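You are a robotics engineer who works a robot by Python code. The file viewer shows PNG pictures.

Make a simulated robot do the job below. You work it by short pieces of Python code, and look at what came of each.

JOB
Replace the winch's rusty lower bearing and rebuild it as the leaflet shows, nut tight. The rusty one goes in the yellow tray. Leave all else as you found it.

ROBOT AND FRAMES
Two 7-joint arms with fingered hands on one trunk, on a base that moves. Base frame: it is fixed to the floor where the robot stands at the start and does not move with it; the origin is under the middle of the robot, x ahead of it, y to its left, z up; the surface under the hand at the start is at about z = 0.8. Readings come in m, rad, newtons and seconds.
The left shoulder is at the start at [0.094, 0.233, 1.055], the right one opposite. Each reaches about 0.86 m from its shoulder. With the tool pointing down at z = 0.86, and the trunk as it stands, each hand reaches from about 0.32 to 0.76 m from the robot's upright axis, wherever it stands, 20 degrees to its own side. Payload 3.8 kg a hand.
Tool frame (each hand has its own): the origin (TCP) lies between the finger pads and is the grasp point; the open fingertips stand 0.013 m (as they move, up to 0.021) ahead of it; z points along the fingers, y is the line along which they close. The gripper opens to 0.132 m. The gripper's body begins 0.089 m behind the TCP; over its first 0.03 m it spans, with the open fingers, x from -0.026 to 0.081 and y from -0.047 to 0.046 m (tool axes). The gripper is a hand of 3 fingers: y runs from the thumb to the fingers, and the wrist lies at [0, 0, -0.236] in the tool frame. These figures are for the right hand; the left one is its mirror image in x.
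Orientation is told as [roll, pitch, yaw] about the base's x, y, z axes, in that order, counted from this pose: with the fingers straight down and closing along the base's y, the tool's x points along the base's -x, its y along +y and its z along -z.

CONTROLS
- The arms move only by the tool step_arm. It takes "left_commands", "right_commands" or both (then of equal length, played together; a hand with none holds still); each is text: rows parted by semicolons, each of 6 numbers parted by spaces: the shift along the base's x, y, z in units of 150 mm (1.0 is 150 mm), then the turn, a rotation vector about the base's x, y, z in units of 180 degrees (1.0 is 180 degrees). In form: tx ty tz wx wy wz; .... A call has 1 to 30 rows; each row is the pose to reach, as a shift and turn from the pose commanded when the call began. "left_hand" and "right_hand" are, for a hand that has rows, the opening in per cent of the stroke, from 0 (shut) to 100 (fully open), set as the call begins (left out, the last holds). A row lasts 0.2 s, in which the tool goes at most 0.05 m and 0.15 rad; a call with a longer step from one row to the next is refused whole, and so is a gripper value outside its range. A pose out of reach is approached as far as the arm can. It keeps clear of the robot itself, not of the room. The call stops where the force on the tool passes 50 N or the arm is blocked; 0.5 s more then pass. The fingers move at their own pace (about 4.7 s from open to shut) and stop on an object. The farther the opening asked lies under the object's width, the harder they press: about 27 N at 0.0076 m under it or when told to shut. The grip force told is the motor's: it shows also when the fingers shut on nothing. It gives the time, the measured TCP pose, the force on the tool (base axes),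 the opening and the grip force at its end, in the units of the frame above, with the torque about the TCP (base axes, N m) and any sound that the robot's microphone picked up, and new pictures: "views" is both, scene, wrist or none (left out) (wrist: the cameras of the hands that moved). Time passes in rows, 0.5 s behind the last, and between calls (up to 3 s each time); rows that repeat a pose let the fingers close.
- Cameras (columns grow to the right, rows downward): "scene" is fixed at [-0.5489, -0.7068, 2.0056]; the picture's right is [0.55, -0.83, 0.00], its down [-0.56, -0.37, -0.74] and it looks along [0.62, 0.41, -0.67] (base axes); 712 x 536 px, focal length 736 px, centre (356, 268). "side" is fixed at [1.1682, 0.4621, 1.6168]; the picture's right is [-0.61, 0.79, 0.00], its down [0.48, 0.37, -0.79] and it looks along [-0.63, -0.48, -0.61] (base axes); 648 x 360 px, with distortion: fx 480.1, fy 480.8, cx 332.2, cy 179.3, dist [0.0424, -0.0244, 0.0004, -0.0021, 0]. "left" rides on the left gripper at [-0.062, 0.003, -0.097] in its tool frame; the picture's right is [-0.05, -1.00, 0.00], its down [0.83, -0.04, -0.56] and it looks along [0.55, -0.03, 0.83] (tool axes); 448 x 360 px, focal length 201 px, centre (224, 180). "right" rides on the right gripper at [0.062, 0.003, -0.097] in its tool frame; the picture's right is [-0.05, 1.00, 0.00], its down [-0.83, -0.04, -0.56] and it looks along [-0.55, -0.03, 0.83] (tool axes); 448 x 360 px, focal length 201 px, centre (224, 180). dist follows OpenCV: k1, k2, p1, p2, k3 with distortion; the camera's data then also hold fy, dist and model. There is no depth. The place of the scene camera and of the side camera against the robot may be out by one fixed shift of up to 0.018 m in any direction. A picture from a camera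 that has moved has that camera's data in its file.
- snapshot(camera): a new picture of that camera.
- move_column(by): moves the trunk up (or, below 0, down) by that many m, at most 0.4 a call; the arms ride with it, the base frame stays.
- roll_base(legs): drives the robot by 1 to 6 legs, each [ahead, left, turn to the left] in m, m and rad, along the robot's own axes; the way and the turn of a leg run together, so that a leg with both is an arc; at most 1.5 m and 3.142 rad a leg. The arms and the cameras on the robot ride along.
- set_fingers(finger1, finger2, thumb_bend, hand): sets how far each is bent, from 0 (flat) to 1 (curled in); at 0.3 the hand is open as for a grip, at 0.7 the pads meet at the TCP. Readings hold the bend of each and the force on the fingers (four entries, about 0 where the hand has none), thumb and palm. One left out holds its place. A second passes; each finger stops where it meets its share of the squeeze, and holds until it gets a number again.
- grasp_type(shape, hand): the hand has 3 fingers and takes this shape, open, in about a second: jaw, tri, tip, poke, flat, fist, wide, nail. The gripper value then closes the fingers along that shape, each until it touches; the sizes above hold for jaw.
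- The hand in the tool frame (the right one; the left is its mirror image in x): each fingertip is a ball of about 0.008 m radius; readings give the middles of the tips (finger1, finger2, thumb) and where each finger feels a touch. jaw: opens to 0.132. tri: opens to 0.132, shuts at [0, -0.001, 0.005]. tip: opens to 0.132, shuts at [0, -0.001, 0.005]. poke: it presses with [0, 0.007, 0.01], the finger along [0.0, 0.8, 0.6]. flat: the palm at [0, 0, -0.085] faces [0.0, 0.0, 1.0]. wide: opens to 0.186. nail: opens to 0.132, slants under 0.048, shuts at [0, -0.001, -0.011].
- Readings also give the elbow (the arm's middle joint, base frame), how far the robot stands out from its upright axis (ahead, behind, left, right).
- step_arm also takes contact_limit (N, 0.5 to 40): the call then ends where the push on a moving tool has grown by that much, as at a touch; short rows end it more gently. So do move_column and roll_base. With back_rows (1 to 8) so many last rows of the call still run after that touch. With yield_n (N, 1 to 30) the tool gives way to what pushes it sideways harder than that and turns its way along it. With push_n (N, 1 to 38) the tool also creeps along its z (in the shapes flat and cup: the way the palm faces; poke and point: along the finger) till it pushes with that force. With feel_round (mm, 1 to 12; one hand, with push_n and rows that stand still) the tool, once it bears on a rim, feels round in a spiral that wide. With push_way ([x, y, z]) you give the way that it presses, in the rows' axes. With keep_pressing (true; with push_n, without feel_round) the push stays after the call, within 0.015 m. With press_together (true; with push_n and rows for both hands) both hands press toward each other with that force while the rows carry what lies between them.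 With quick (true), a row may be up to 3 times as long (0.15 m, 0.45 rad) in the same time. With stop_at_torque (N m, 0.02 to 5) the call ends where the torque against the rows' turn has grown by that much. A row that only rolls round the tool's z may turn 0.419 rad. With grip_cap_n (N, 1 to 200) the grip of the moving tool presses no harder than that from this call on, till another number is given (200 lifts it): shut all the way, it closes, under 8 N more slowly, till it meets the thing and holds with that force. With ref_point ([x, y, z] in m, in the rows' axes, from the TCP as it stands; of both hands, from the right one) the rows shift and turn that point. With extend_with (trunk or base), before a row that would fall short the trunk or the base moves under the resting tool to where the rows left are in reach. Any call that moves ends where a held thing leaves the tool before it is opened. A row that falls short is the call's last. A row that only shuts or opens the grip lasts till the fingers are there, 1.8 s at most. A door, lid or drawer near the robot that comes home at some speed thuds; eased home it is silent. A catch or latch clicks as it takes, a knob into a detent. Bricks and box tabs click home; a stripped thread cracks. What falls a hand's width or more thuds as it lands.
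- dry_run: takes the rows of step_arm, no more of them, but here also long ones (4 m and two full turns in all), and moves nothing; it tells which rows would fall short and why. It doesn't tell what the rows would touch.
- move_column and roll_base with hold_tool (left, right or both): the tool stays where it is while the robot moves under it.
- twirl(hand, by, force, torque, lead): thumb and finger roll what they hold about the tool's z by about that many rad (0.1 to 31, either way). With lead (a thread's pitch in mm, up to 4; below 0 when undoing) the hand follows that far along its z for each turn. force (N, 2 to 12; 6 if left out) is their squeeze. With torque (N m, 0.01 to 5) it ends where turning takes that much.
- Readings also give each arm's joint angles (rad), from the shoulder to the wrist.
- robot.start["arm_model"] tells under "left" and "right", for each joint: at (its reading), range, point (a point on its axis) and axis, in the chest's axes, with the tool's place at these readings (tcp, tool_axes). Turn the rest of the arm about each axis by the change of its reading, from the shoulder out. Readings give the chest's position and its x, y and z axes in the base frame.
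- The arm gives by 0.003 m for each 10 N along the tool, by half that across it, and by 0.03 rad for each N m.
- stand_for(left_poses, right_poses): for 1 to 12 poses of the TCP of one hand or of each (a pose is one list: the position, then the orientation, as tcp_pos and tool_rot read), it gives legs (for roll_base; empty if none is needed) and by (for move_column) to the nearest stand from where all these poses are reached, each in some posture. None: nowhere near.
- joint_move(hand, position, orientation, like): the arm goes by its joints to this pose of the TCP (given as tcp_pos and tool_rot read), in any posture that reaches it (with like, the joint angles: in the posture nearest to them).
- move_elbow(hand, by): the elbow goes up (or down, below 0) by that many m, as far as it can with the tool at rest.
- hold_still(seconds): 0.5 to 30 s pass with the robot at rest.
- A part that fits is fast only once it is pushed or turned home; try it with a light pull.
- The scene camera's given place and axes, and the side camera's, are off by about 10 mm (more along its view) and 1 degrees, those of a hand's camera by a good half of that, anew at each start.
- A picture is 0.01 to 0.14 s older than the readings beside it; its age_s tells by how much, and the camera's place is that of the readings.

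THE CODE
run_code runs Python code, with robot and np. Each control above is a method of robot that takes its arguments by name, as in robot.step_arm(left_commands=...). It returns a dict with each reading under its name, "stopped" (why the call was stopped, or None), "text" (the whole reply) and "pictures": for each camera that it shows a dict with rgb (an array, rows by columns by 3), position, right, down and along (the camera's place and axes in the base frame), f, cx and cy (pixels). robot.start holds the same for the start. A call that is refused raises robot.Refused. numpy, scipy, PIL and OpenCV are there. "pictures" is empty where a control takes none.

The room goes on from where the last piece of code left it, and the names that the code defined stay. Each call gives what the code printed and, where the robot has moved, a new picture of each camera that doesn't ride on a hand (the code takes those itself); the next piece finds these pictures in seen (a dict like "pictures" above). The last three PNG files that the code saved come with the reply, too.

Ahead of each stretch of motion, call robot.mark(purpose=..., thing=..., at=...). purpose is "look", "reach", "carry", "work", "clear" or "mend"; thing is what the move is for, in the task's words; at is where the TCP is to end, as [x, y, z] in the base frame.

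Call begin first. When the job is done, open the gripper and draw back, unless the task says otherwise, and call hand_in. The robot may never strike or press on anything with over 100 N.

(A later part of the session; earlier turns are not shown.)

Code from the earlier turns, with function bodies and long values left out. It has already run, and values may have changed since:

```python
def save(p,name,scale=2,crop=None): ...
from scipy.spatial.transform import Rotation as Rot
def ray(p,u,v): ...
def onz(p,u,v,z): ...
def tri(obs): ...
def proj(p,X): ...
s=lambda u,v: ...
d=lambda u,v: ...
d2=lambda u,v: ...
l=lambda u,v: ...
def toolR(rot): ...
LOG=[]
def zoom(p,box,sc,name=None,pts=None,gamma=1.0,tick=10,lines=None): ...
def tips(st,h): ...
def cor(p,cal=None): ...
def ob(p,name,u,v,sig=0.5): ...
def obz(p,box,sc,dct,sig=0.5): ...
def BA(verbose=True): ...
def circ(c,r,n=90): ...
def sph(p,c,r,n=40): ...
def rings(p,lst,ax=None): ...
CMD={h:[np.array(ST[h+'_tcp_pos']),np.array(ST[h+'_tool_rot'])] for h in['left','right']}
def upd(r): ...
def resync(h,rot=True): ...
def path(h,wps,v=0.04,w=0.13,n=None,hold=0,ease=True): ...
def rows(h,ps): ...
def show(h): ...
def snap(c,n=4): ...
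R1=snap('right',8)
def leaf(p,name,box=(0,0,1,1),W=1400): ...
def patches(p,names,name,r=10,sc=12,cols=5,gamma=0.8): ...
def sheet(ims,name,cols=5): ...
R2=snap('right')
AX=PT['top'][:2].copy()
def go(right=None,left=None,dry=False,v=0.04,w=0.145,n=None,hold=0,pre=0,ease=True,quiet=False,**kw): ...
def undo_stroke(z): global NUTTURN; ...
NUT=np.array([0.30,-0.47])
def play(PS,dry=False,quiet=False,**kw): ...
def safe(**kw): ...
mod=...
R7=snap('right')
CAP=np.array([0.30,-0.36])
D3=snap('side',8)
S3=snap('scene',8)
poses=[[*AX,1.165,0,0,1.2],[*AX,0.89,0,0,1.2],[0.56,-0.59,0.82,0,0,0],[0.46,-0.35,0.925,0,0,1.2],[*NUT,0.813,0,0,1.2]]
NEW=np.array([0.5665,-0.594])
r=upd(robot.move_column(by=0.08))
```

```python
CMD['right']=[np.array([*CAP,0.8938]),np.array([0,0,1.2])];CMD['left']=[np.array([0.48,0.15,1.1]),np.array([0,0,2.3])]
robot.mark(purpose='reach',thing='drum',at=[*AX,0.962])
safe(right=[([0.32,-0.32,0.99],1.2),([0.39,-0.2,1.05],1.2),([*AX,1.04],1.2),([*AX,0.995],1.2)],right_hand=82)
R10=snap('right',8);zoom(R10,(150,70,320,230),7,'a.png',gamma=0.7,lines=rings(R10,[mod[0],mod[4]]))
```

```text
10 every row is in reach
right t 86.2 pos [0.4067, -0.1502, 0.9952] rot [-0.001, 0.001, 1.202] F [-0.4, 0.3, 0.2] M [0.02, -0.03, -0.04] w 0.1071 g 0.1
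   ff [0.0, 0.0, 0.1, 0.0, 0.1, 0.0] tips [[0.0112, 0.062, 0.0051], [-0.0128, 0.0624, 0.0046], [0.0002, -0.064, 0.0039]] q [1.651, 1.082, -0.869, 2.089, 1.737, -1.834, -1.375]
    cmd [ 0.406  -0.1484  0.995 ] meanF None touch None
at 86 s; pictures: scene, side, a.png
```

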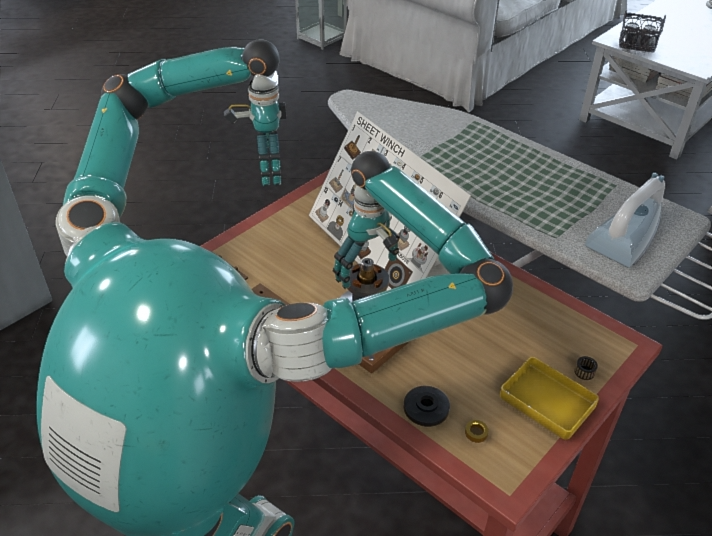

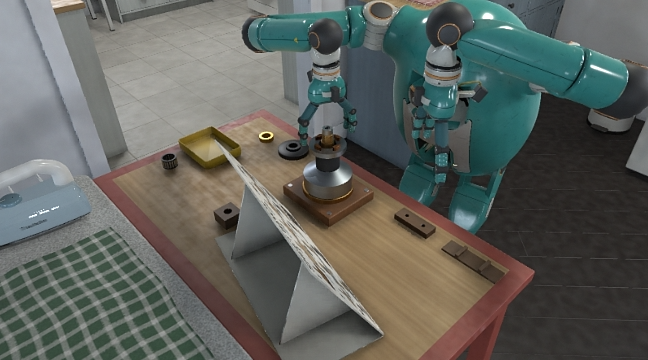

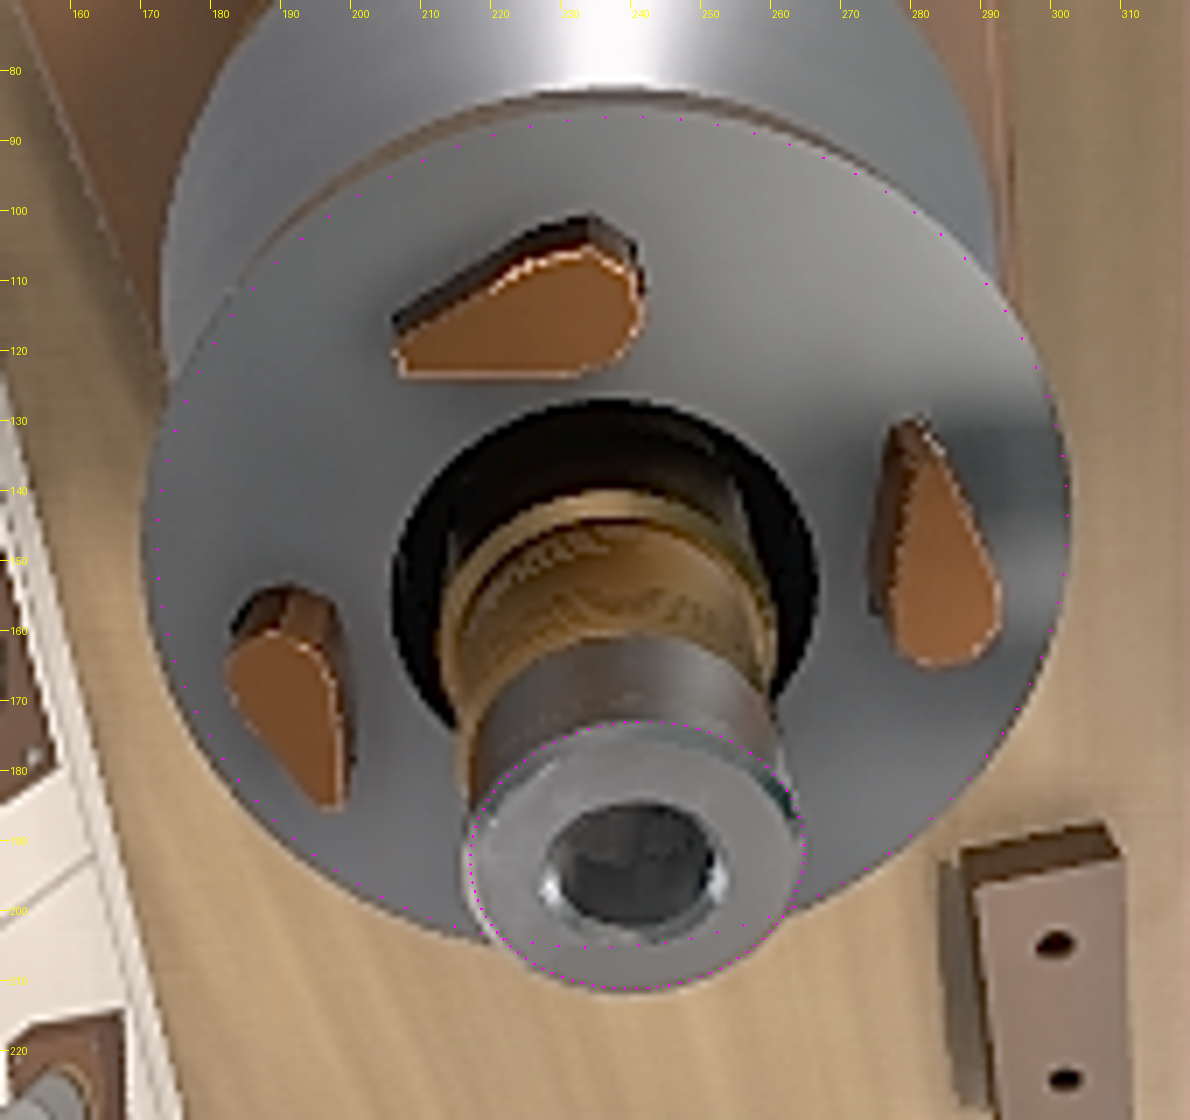

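```python
go(right=[([*AX,0.9645],None)],v=0.015,right_hand=77,quiet=True)
go(right=[(None,None)],right_hand=0,grip_cap_n=200,hold=1)
Rdrum=snap('right')
DRUM=np.array([0.455,-0.355])
robot.mark(purpose='carry',thing='drum',at=[*DRUM,0.925])
go(right=[([*AX,1.16],None)],dry=True)
go(right=[([*AX,0.99],None)],v=0.005,contact_limit=15,hold=2)
R11=snap('right');sheet([zoom(Rdrum,(100,20,380,280),2.5,gamma=0.7,tick=20),zoom(R11,(100,20,380,280),2.5,gamma=0.7,tick=20)],'a.png')
D2=snap('side');zoom(D2,(275,100,385,230),8,'b.png',gamma=.7)
```

```text
right t 89.2 pos [0.4071, -0.1492, 0.9641] rot [-0.002, -0.001, 1.202] F [-0.6, 1.3, 0.3] M [0.01, 0.02, -0.04] w 0.0807 g 27.2
   ff [13.4, 13.7, 0.1, 0.1, 25.8, 0.0] tips [[0.0116, 0.0492, 0.0051], [-0.0121, 0.0501, 0.0056], [0.0003, -0.0512, 0.0045]] q [1.634, 1.1, -0.967, 2.114, 1.682, -1.74, -1.384]
    cmd [ 0.406  -0.1484  0.9645] meanF [-0.69, 0.14, 0.19] touch [[0.0098, 0.0435, 0.0067], [-0.0098, 0.0447, 0.0052], [0.0004, -0.0458, 0.0043]]
6 every row is in reach
right t 91.2 pos [0.4076, -0.1499, 0.9889] rot [-0.001, 0.0, 1.202] F [0.7, -0.1, -9.1] M [-0.03, 0.0, -0.01] w 0.0808 g 26.8
   ff [12.4, 13.6, 0.1, 0.1, 25.9, 0.0] tips [[0.0116, 0.0492, 0.0051], [-0.0121, 0.0501, 0.0056], [0.0003, -0.0512, 0.0045]] q [1.679, 1.103, -0.935, 2.094, 1.738, -1.78, -1.384]
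    cmd [ 0.406  -0.1484  0.99  ] meanF [0.09, 0.01, -9.22] touch [[0.0098, 0.0443, 0.0061], [-0.0108, 0.0452, 0.0051], [-0.0008, -0.0466, 0.0039]]
at 91 s; pictures: scene, side, a.png, b.png
```

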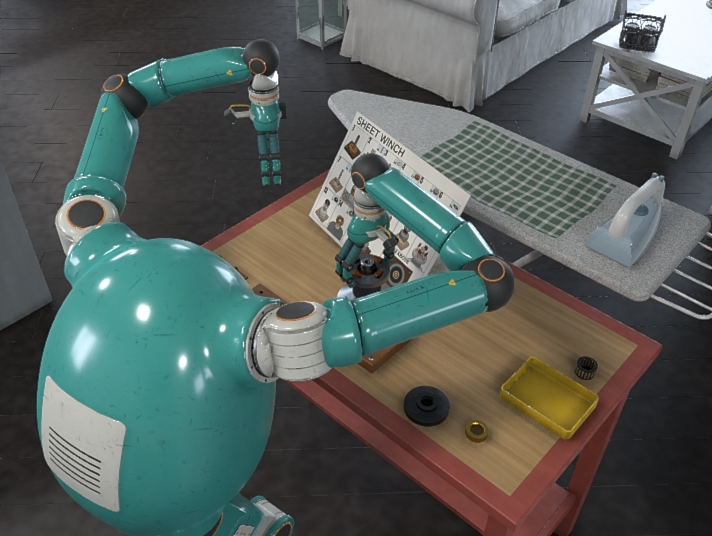

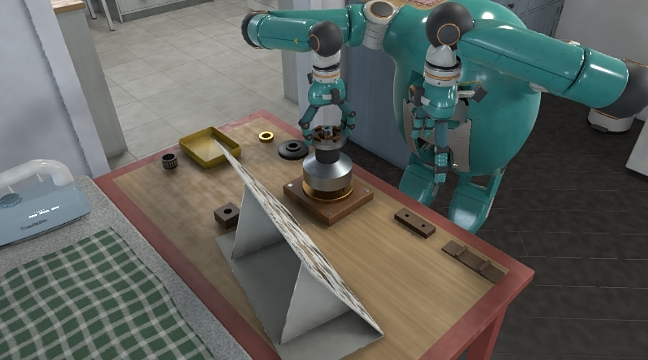

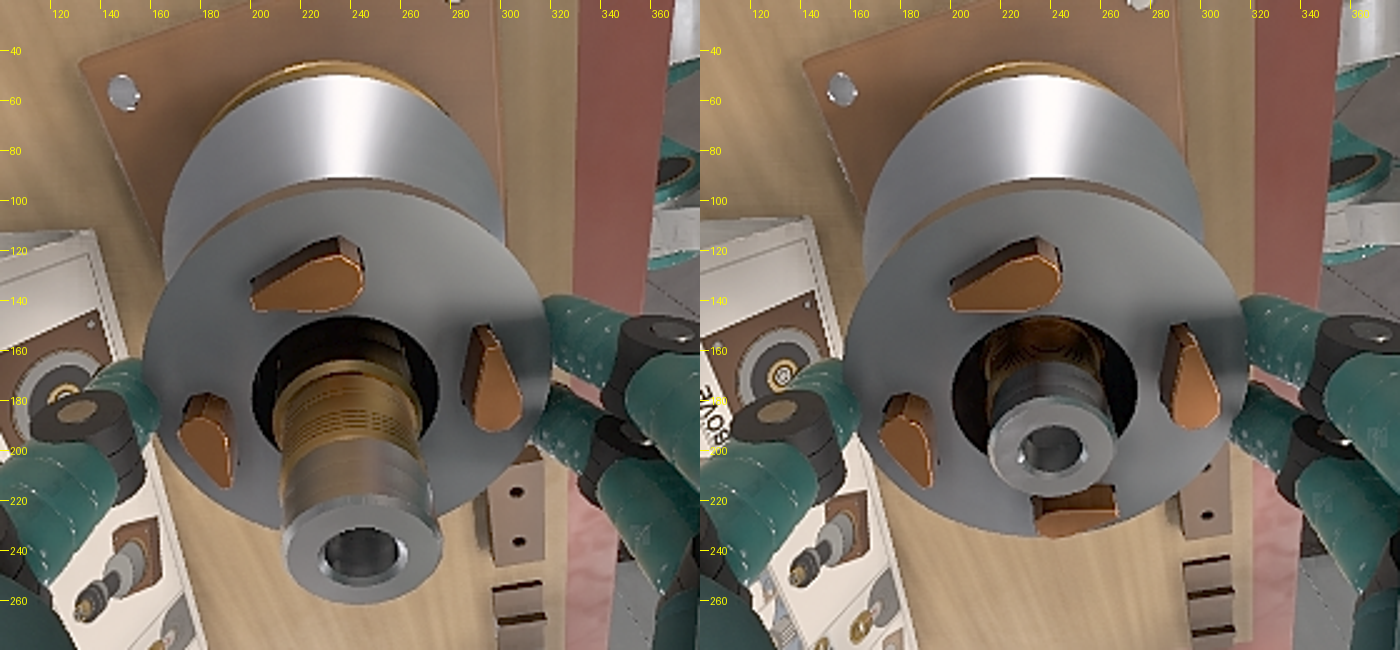

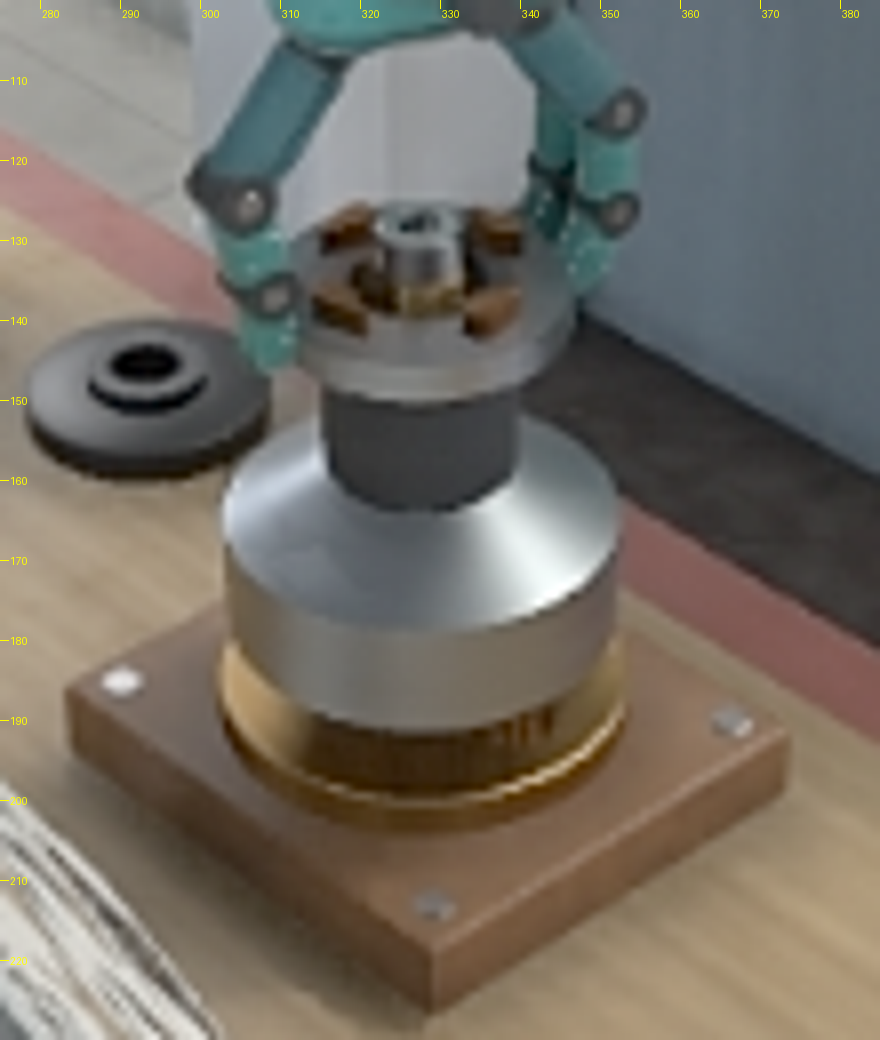

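```python
go(right=[([*AX,1.155],None)],v=0.014,hold=2)
R11=snap('right');zoom(R11,(0,0,448,360),2.5,'a.png',gamma=0.7,tick=20)
D2=snap('side',8);zoom(D2,(275,40,385,230),6,'b.png',gamma=.7)
```

```text
right t 94.3 pos [0.4063, -0.1483, 1.1556] rot [-0.001, 0.002, 1.202] F [-0.9, 0.2, -9.6] M [0.01, 0.03, 0.02] w 0.0811 g 27.2
   ff [12.9, 13.9, 0.0, 0.0, 26.5, 0.0] tips [[0.0116, 0.0492, 0.0051], [-0.0121, 0.0501, 0.0056], [0.0003, -0.0512, 0.0045]] q [2.25, 1.178, -1.187, 1.827, 2.114, -1.854, -1.511]
    cmd [ 0.406  -0.1484  1.155 ] meanF [-0.13, -0.33, -9.13] touch [[0.0098, 0.0444, 0.006], [-0.0098, 0.0451, 0.0052], [-0.0004, -0.046, 0.0026]]
at 94 s; pictures: scene, side, a.png, b.png
```

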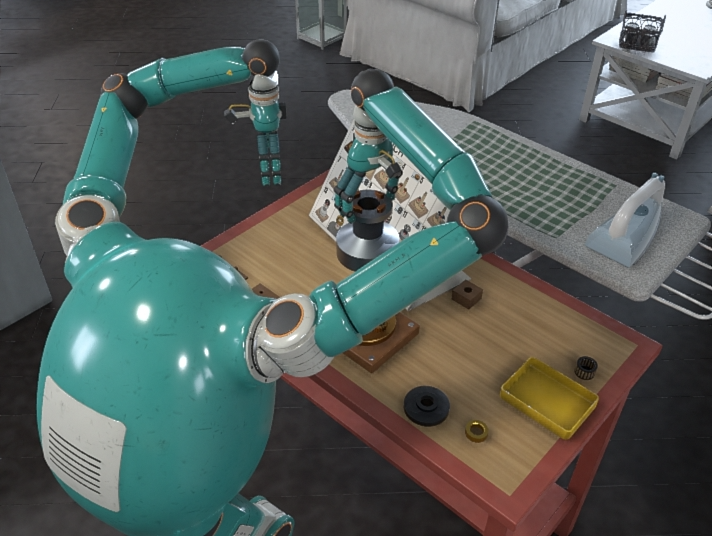

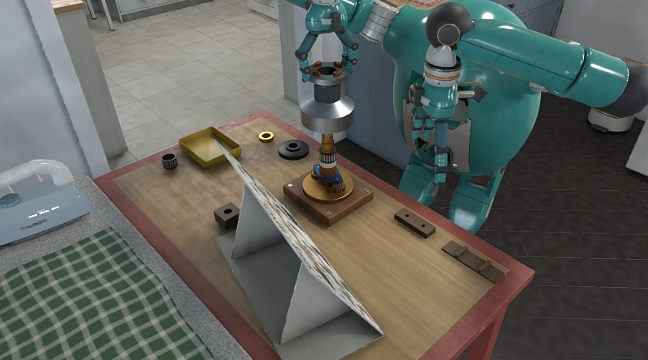

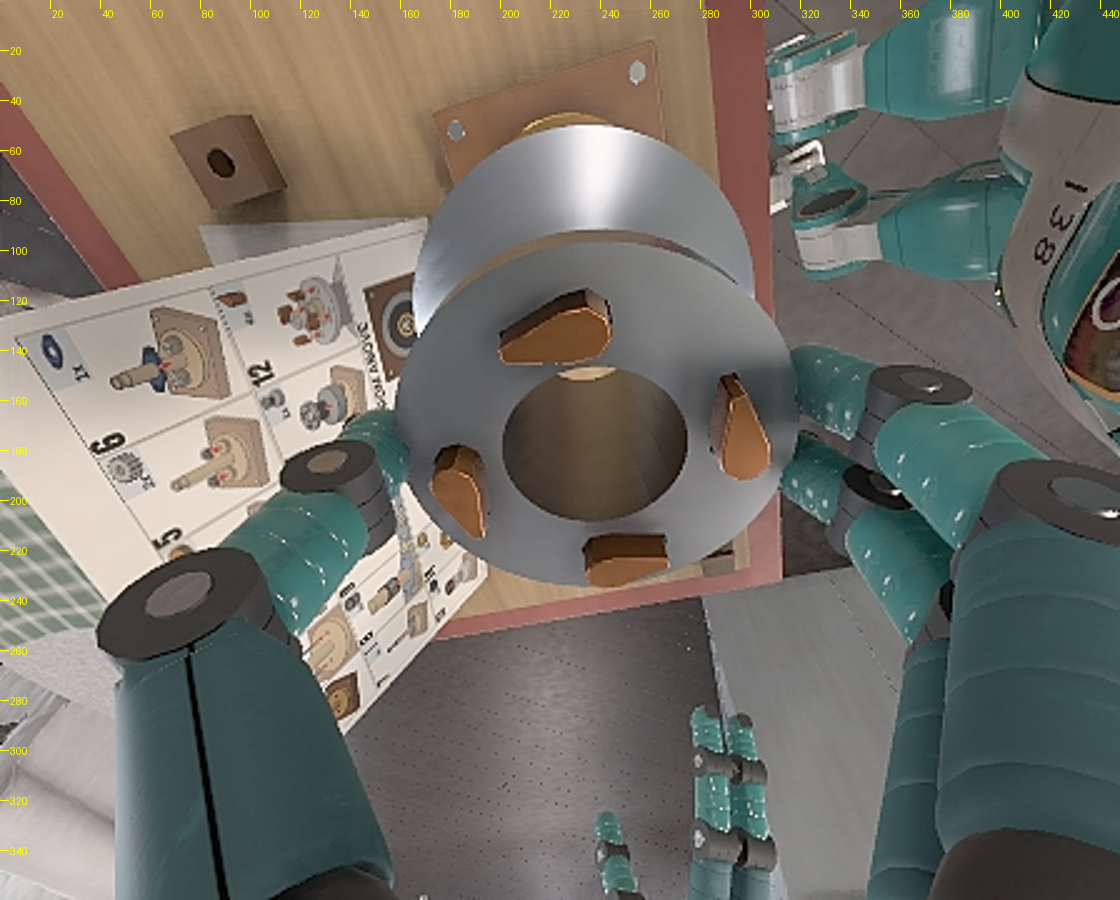

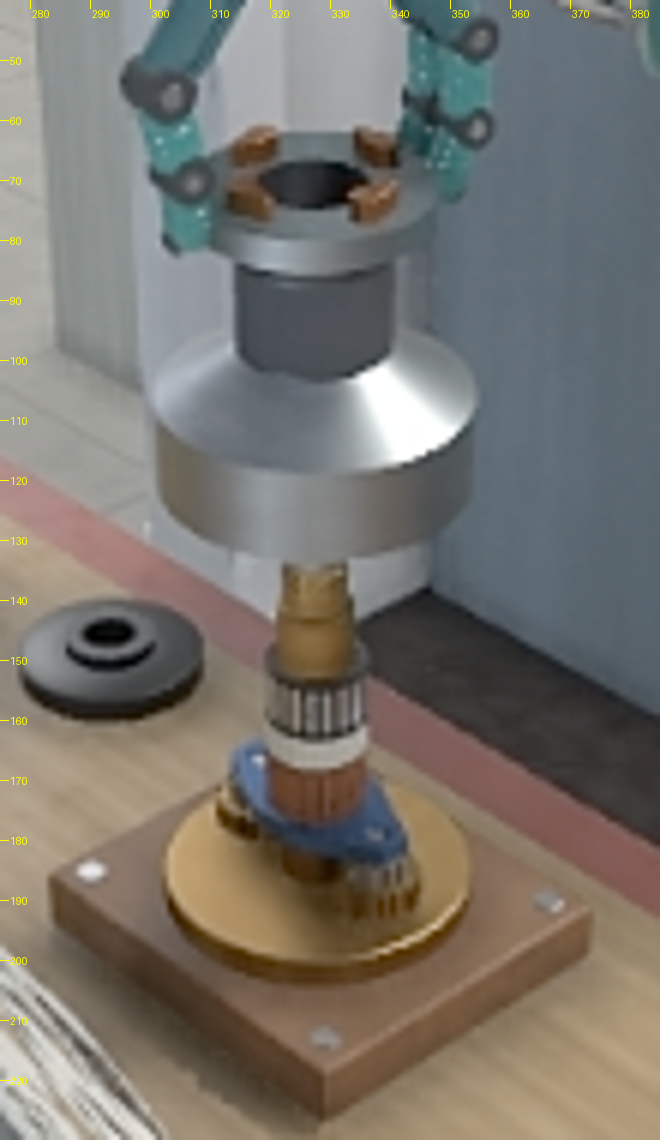

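```python
safe(right=[([0.435,-0.27,1.155],1.2),([0.452,-0.345,1.09],1.2),([*DRUM,1.02],1.2),([*DRUM,0.938],1.2)],v=0.03,quiet=True)
go(right=[([*DRUM,0.915],None)],v=0.002,contact_limit=9,hold=2)
DRUMZ=CMD['right'][0][2]
R11=snap('right');zoom(R11,(0,0,448,360),2,'a.png',gamma=0.7,tick=20)
D4=snap('side',8);S4=snap('scene',8)
mod2=[(0.0125,1.010),(0.015,0.976),(0.021,0.944),(0.021,0.916),(0.021,0.902),(0.021,0.874),(0.063,0.84)]
sheet([zoom(D4,(297,120,357,210),11,gamma=.7,lines=rings(D4,mod2)),zoom(S4,(335,252,395,342),11,gamma=.7,lines=rings(S4,mod2))],'b.png')
```

```text
14 every row is in reach
right t 101.4 pos [0.4561, -0.3546, 0.9209] rot [-0.003, 0.0, 1.202] F [0.4, 0.4, -7.3] M [0.03, 0.0, 0.02] w 0.081 g 26.7
   ff [13.6, 13.9, 0.0, 0.0, 26.5, 0.1] tips [[0.0116, 0.0492, 0.0051], [-0.0121, 0.0501, 0.0056], [0.0003, -0.0512, 0.0045]] q [1.679, 1.599, -1.358, 1.913, 1.733, -1.408, -2.082]
    cmd [ 0.455  -0.355   0.9209] meanF None touch [[0.0097, 0.0443, 0.0062], [-0.0111, 0.0451, 0.0048], [-0.0004, -0.0453, 0.0024]]
STOPPED stopped in row 13 (right hand): the force on the tool changed by as much as was asked; the commanded pose now lies on the row's line, as far along as the tool got
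at 101 s; pictures: scene, side, a.png, b.png
```

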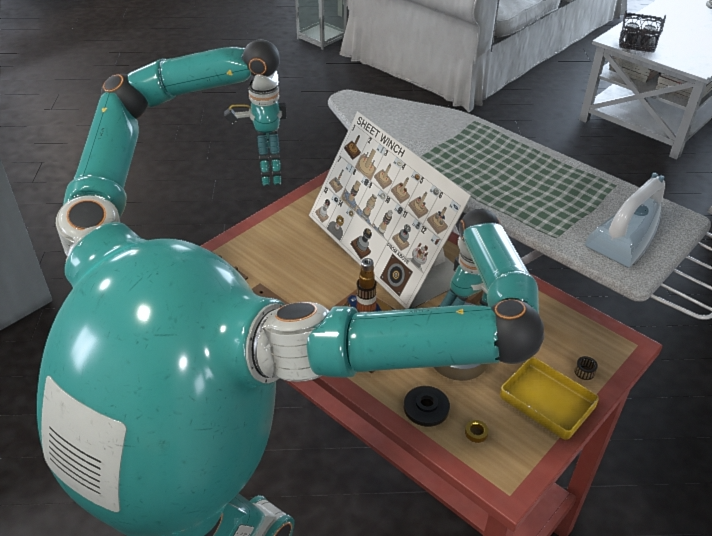

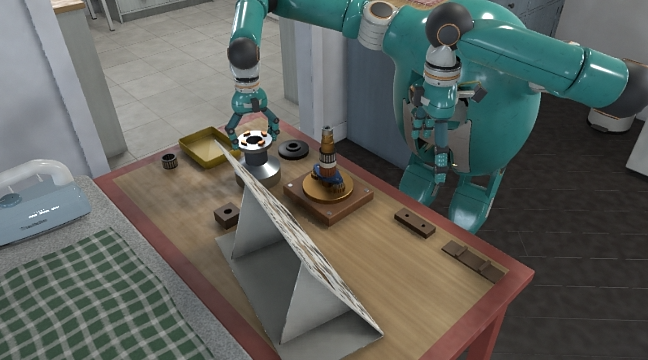

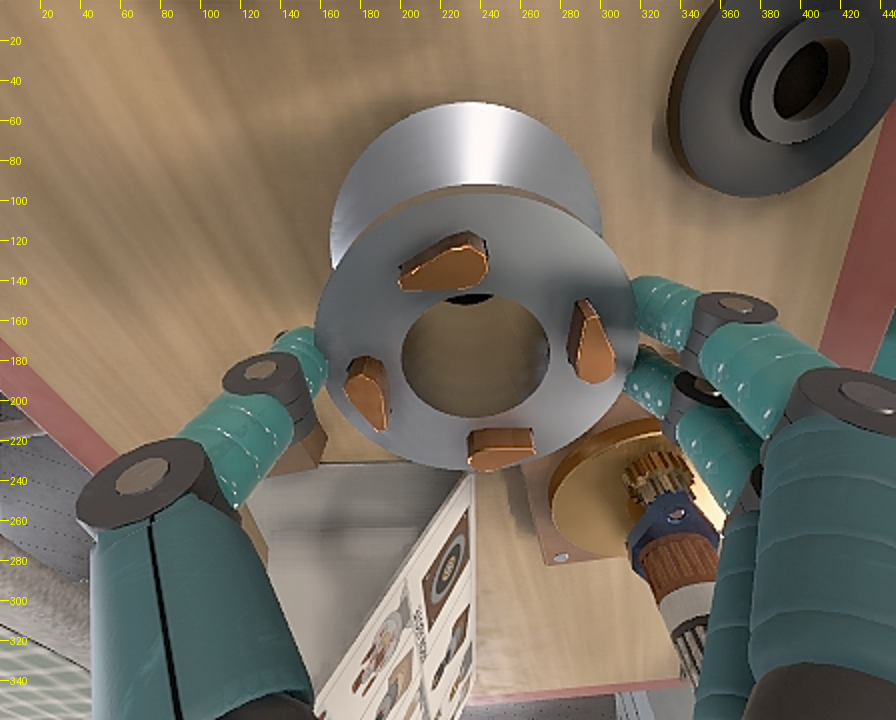

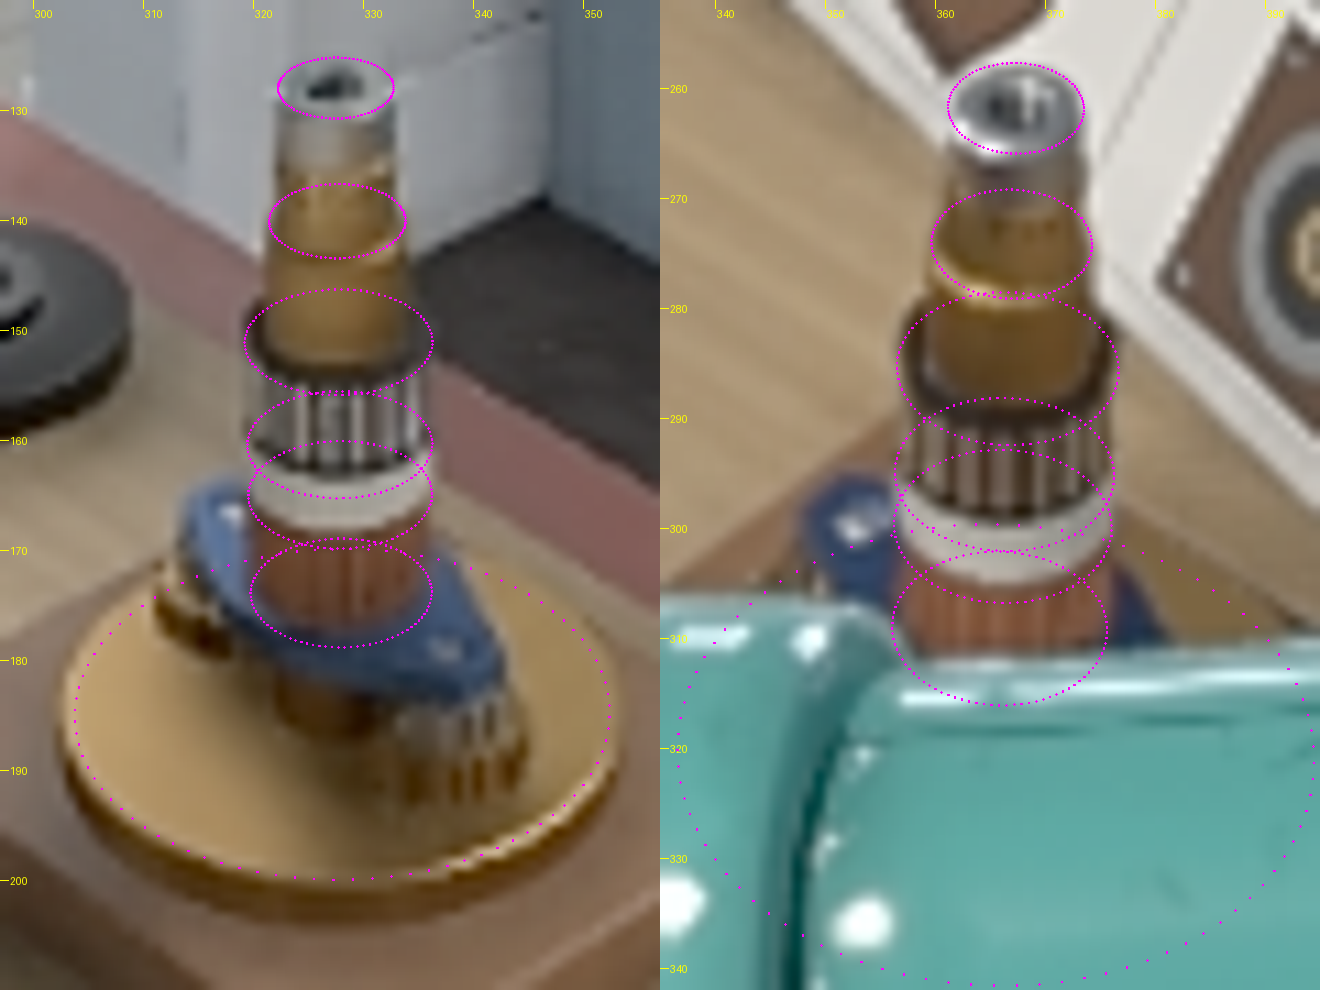

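```python
robot.mark(purpose='clear',thing='drum',at=[*DRUM,0.97])
go(right=[([*DRUM,DRUMZ-0.0015],None)],right_hand=78,hold=3)
Rdrum_tab=snap('right')
robot.mark(purpose='reach',thing='upper bearing',at=[*AX,0.942])
safe(right=[([*DRUM,0.97],1.2),([0.44,-0.3,1.03],1.2),([0.415,-0.19,1.05],1.2),([*AX,1.04],1.2)],quiet=True)
safe(right=[([*AX,0.942],1.2)],v=0.014,right_hand=42)
R12=snap('right',6)
mod2=[(0.0125,1.010),(0.015,0.975),(0.020,0.950),(0.020,0.922),(0.020,0.908),(0.020,0.880),(0.065,0.838)]
sheet([zoom(R12,(130,30,340,300),3.5,gamma=0.7,tick=20,lines=rings(R12,mod2)),zoom(Rdrum_tab,(130,30,340,300),3.5,gamma=0.7,tick=20)],'a.png')
D2=snap('side',6);zoom(D2,(225,100,385,230),7,'b.png',gamma=.7)
```

```text
right t 102.7 pos [0.4555, -0.3559, 0.9191] rot [-0.003, 0.0, 1.202] F [-0.2, -0.1, -0.8] M [-0.01, -0.02, 0.04] w 0.1034 g 0.1
   ff [0.0, 0.0, 0.1, 0.0, 0.1, 0.1] tips [[0.0114, 0.0599, 0.0062], [-0.0118, 0.0596, 0.0056], [-0.0004, -0.0607, 0.004]] q [1.674, 1.597, -1.36, 1.911, 1.73, -1.403, -2.084]
    cmd [ 0.455  -0.355   0.9194] meanF [-0.43, -0.05, 0.14] touch None
9 every row is in reach
8 every row is in reach
right t 107.4 pos [0.4073, -0.1493, 0.9403] rot [-0.003, 0.0, 1.202] F [0.4, 0.6, -0.5] M [0.01, 0.01, 0.0] w 0.0561 g 0.1
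   ff [0.1, 0.0, 0.0, 0.0, 0.0, 0.0] tips [[0.0125, 0.0363, 0.0049], [-0.0124, 0.0358, 0.0055], [0.0001, -0.0373, 0.0037]] q [1.864, 1.178, -1.337, 2.131, 1.723, -1.482, -1.41]
    cmd [ 0.406  -0.1484  0.942 ] meanF None touch None
at 107 s; pictures: scene, side, a.png, b.png
```

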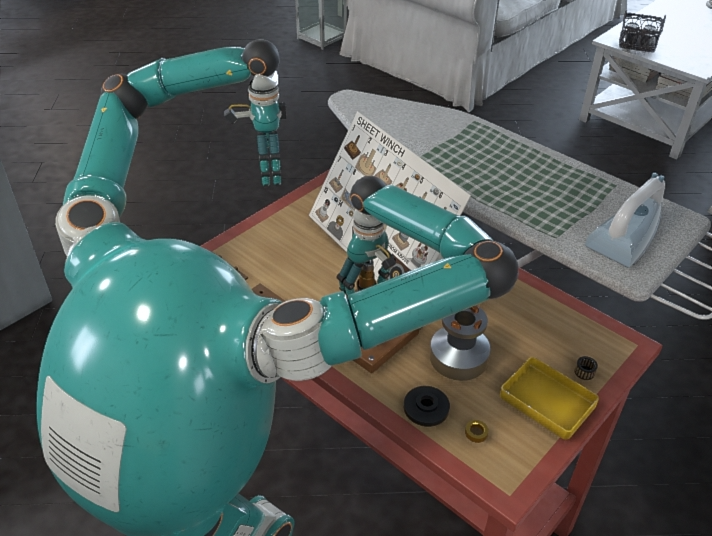

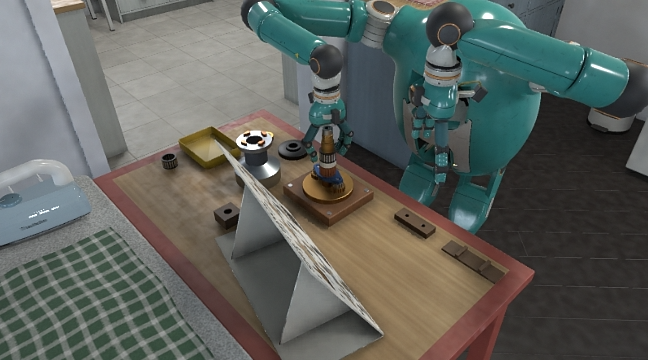

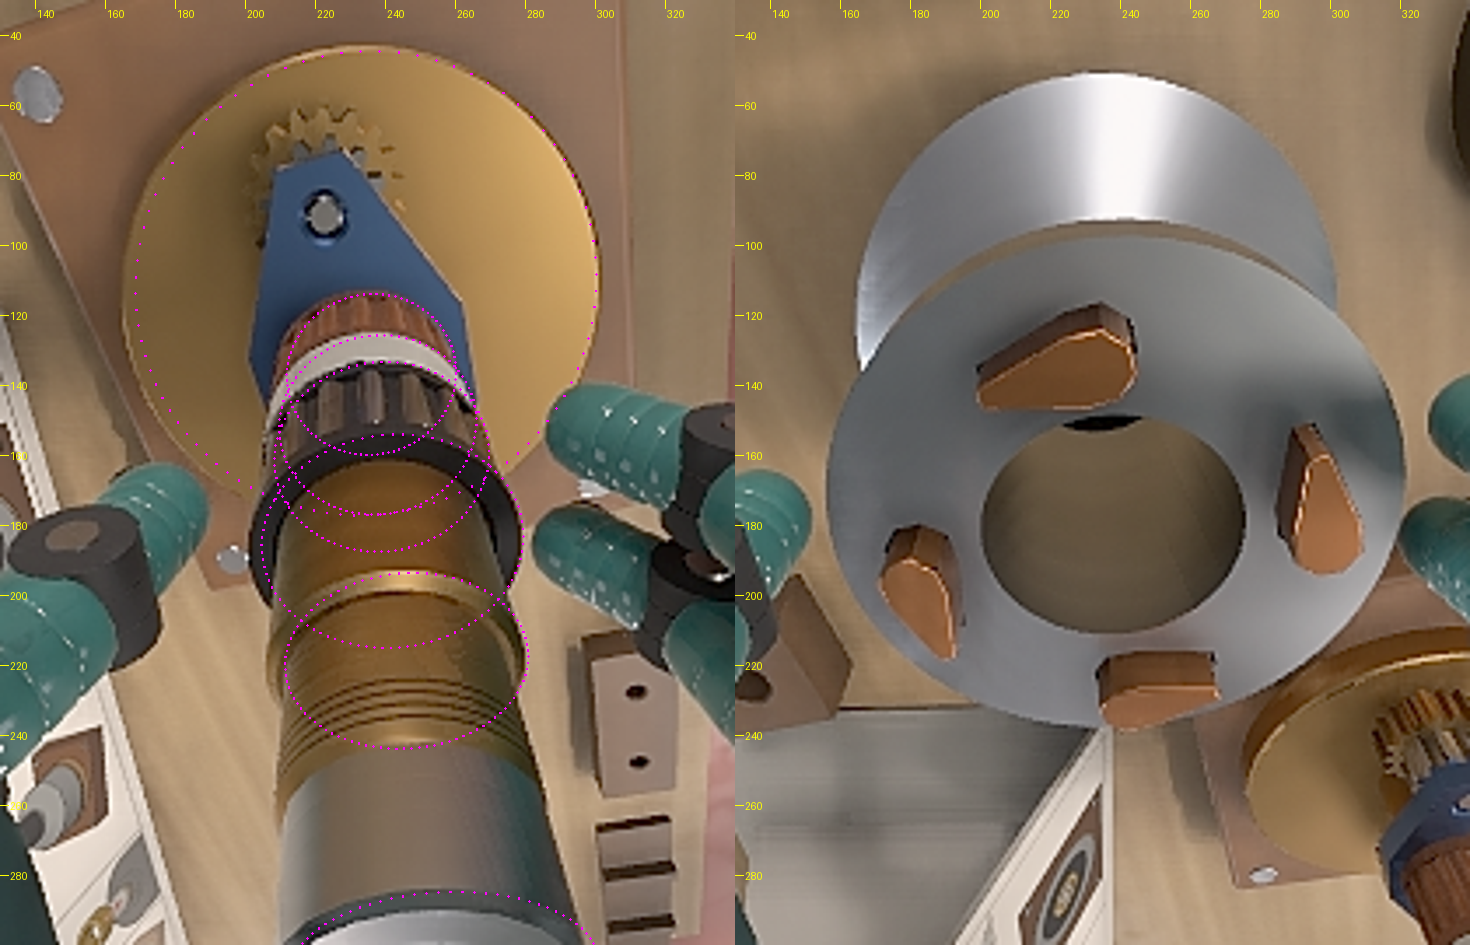

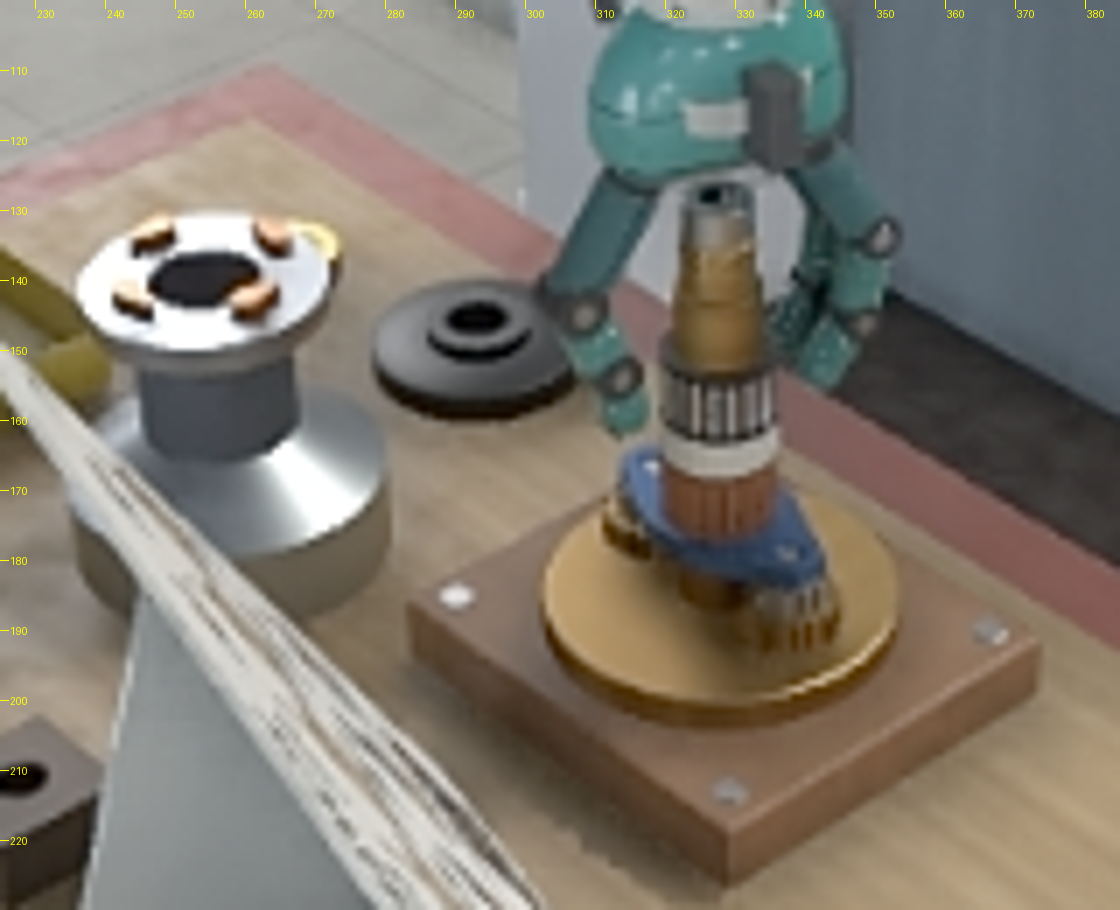

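```python
for p in [R1,R2,R7,R10,R12]:
    s_=p['st'];Rt=toolR(s_['right_tool_rot']);print((Rt.T@(p['position']-s_['right_tcp_pos'])).round(4),(Rt.T@p['along']).round(4),(Rt.T@p['right']).round(4))
def mount(ps,h='right'):
    o=[];M=[]
    for p in ps:
        s_=p['st'];Rt=toolR(s_[h+'_tool_rot']);q=cor(p);o.append(Rt.T@(q['position']-s_[h+'_tcp_pos']));M.append(Rt.T@np.stack([q['right'],q['down'],q['along']],1))
    return np.mean(o,0),Rot.from_matrix(np.array(M)).mean().as_matrix()
MO,MR=mount([p for p in LOG if p['cam']=='right' and 'right_tcp_pos' in p['st']])
def cam_at(pos,rot):
    Rt=toolR(rot);M=Rt@MR
    return dict(position=np.array(pos)+Rt@MO,right=M[:,0],down=M[:,1],along=M[:,2],f=201.,cx=224.,cy=180.)
def ringsc(lst,ax=None):
    ax=AX if ax is None else ax;c=cam_at(*CMD['right'])
    return [proj(c,circ([ax[0],ax[1],z],r)) for r,z in lst]
CMD['right'][0]+=np.array([0.001,-0.0008,0])
go(right=[([*AX,0.943],None)],right_hand=0,grip_cap_n=12,hold=5)
Rup=snap('right');l1=ringsc(mod2)
UP=np.array([0.28,-0.555])
robot.mark(purpose='carry',thing='upper bearing',at=[*UP,0.82])
go(right=[([*AX,0.96],None)],v=0.005,contact_limit=8,hold=2)
R13=snap('right');sheet([zoom(Rup,(130,30,340,300),3.5,gamma=0.7,tick=20,lines=l1),zoom(R13,(130,30,340,300),3.5,gamma=0.7,tick=20,lines=ringsc(mod2))],'a.png')
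```

```text
[ 0.0624  0.0029 -0.0966] [-0.5538 -0.0302  0.8321] [-0.0517  0.9986  0.0018]
[ 0.0614  0.0051 -0.0963] [-0.5545 -0.0302  0.8316] [-5.340e-02  9.986e-01  7.000e-04]
[ 0.0627  0.0042 -0.0975] [-0.5542 -0.029   0.8319] [-5.220e-02  9.987e-01  1.000e-04]
[ 0.062  0.004 -0.098] [-0.5544 -0.0299  0.8317] [-5.230e-02  9.986e-01  9.000e-04]
[ 0.0621  0.0031 -0.0968] [-0.5541 -0.0275  0.8321] [-0.0523  0.9986 -0.0017]
right t 109.0 pos [0.4069, -0.1483, 0.9401] rot [-0.001, -0.001, 1.199] F [1.5, -0.7, -0.6] M [0.04, 0.0, 0.0] w 0.0352 g 12.6
   ff [4.5, 4.9, 0.0, 0.1, 10.9, 0.0] tips [[0.0122, 0.024, 0.0053], [-0.0119, 0.0245, 0.005], [-0.0007, -0.0268, 0.0033]] q [1.866, 1.18, -1.335, 2.136, 1.724, -1.482, -1.407]
    cmd [ 0.406  -0.1484  0.943 ] meanF [0.42, -0.2, 0.16] touch [[0.0092, 0.0181, 0.0047], [-0.0088, 0.0194, 0.0046], [-0.0006, -0.0202, 0.0045]]
right t 110.5 pos [0.4075, -0.1494, 0.9585] rot [0.0, 0.0, 1.201] F [0.3, 0.0, -0.6] M [0.0, -0.01, 0.02] w 0.0349 g 11.8
   ff [5.0, 5.3, 0.0, 0.1, 10.9, 0.0] tips [[0.0116, 0.0231, 0.0053], [-0.0122, 0.0239, 0.0056], [-0.0007, -0.0268, 0.0033]] q [1.892, 1.189, -1.311, 2.128, 1.766, -1.513, -1.415]
    cmd [ 0.406  -0.1484  0.96  ] meanF [1.21, -0.49, -0.59] touch [[0.0088, 0.0176, 0.005], [-0.0089, 0.0189, 0.0055], [0.0, -0.0193, 0.0041]]
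at 111 s; pictures: scene, side, a.png
```

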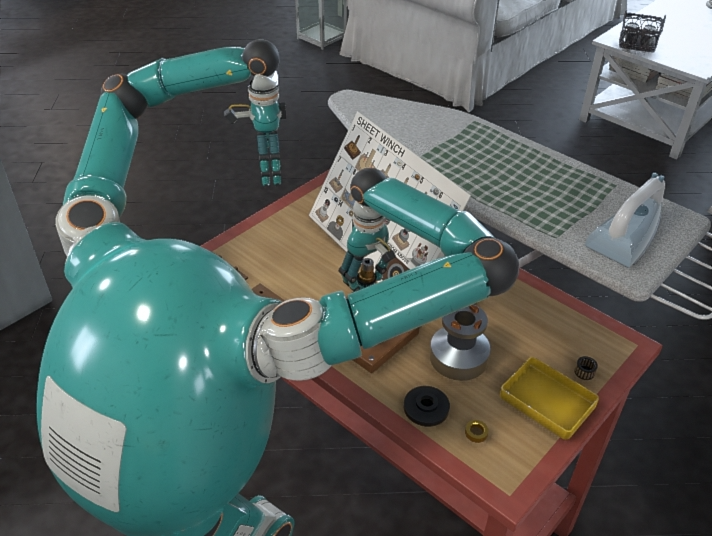

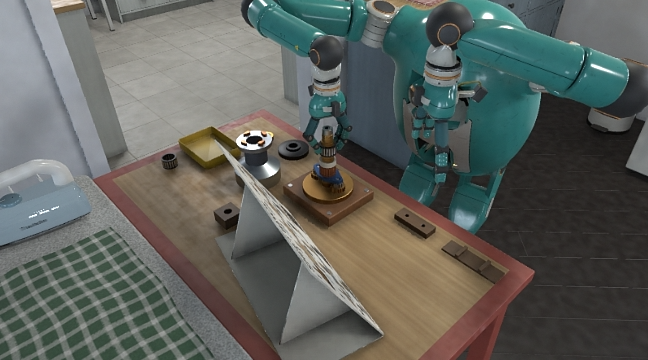

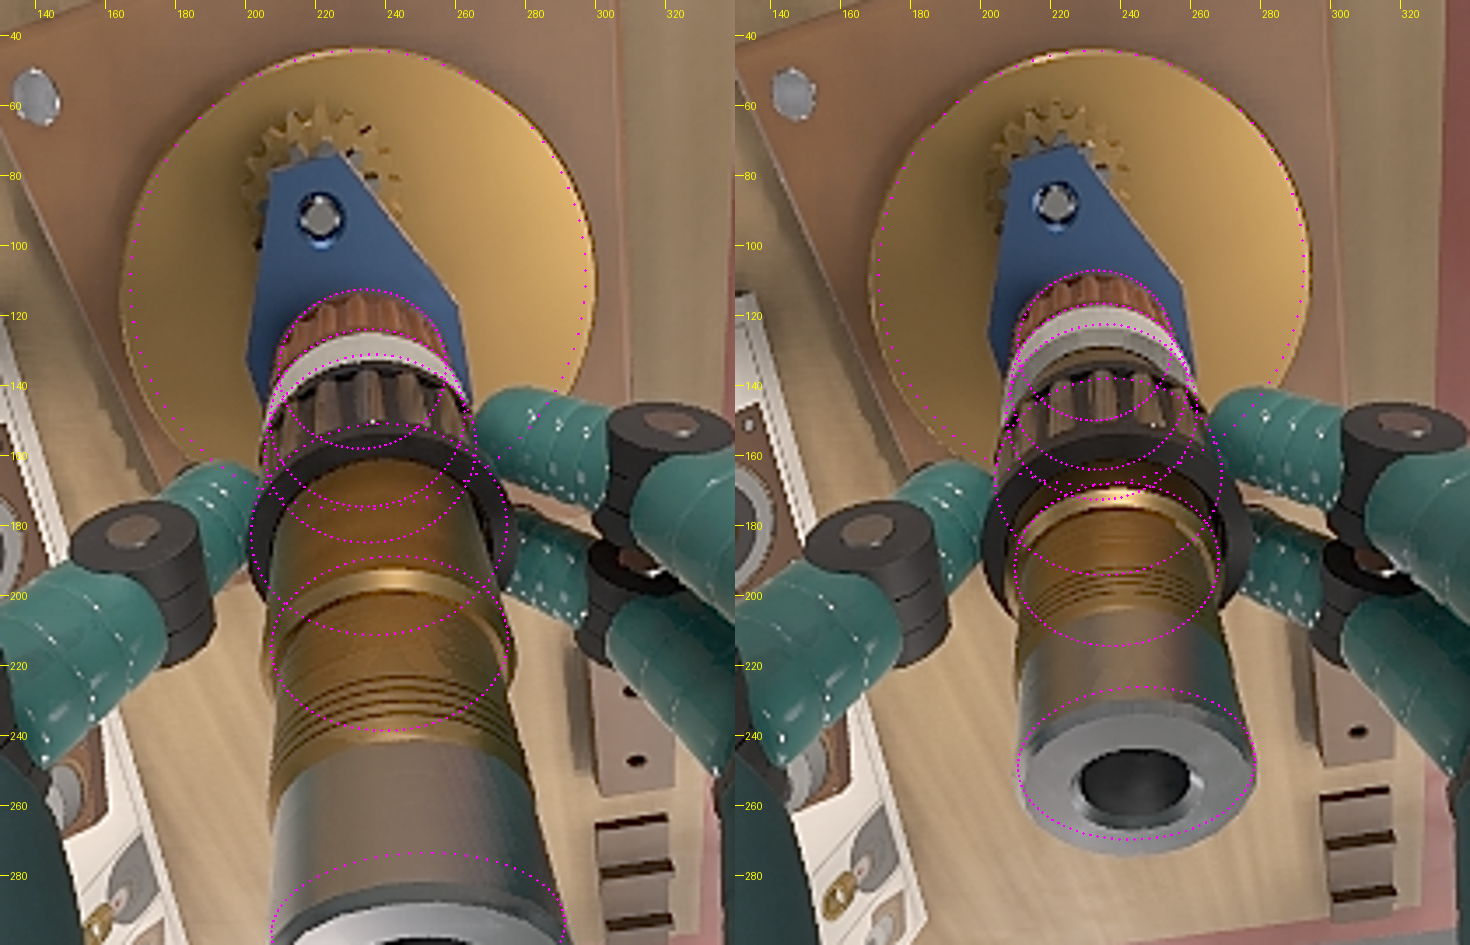

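```python
CMD['right'][0]+=np.array([-0.0005,0.0003,-0.0017])
safe(right=[([*AX,1.045],1.2)],v=0.016,quiet=True)
safe(right=[([0.385,-0.22,1.05],1.2),([0.30,-0.49,0.96],1.2),([*UP,0.89],1.2),([*UP,0.829],1.2)])
go(right=[([*UP,0.812],None)],v=0.002,contact_limit=3)
UPZ=CMD['right'][0][2]
R14=snap('right');zoom(R14,(0,0,448,360),2.5,'a.png',gamma=0.7,tick=20)
```

```text
7 every row is in reach
15 every row is in reach
right t 115.9 pos [0.2814, -0.5571, 0.8302] rot [0.0, 0.0, 1.201] F [0.8, -0.1, -0.3] M [0.0, 0.02, 0.03] w 0.035 g 11.9
   ff [5.2, 5.7, 0.0, 0.0, 10.7, 0.0] tips [[0.0116, 0.0231, 0.0053], [-0.0122, 0.0239, 0.0056], [-0.0007, -0.0268, 0.0033]] q [1.491, 2.149, -1.792, 1.977, 1.763, -0.918, -2.716]
    cmd [ 0.28  -0.555  0.829] meanF None touch [[0.0088, 0.0179, 0.0049], [-0.0086, 0.0192, 0.005], [0.0008, -0.0197, 0.0049]]
right t 118.1 pos [0.2804, -0.5546, 0.8187] rot [0.0, 0.0, 1.201] F [0.6, 0.5, 1.1] M [0.01, 0.0, -0.04] w 0.035 g 11.7
   ff [5.5, 5.7, 0.1, 0.0, 11.0, 0.0] tips [[0.0116, 0.0231, 0.0053], [-0.0122, 0.0239, 0.0056], [-0.0007, -0.0268, 0.0033]] q [1.473, 2.126, -1.808, 1.974, 1.749, -0.881, -2.7]
    cmd [ 0.28   -0.555   0.8187] meanF None touch [[0.0087, 0.0175, 0.0051], [-0.0083, 0.0192, 0.005], [0.0003, -0.0196, 0.004]]
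STOPPED stopped in row 8 (right hand): the force on the tool changed by as much as was asked; the commanded pose now lies on the row's line, as far along as the tool got
at 118 s; pictures: scene, side, a.png
```

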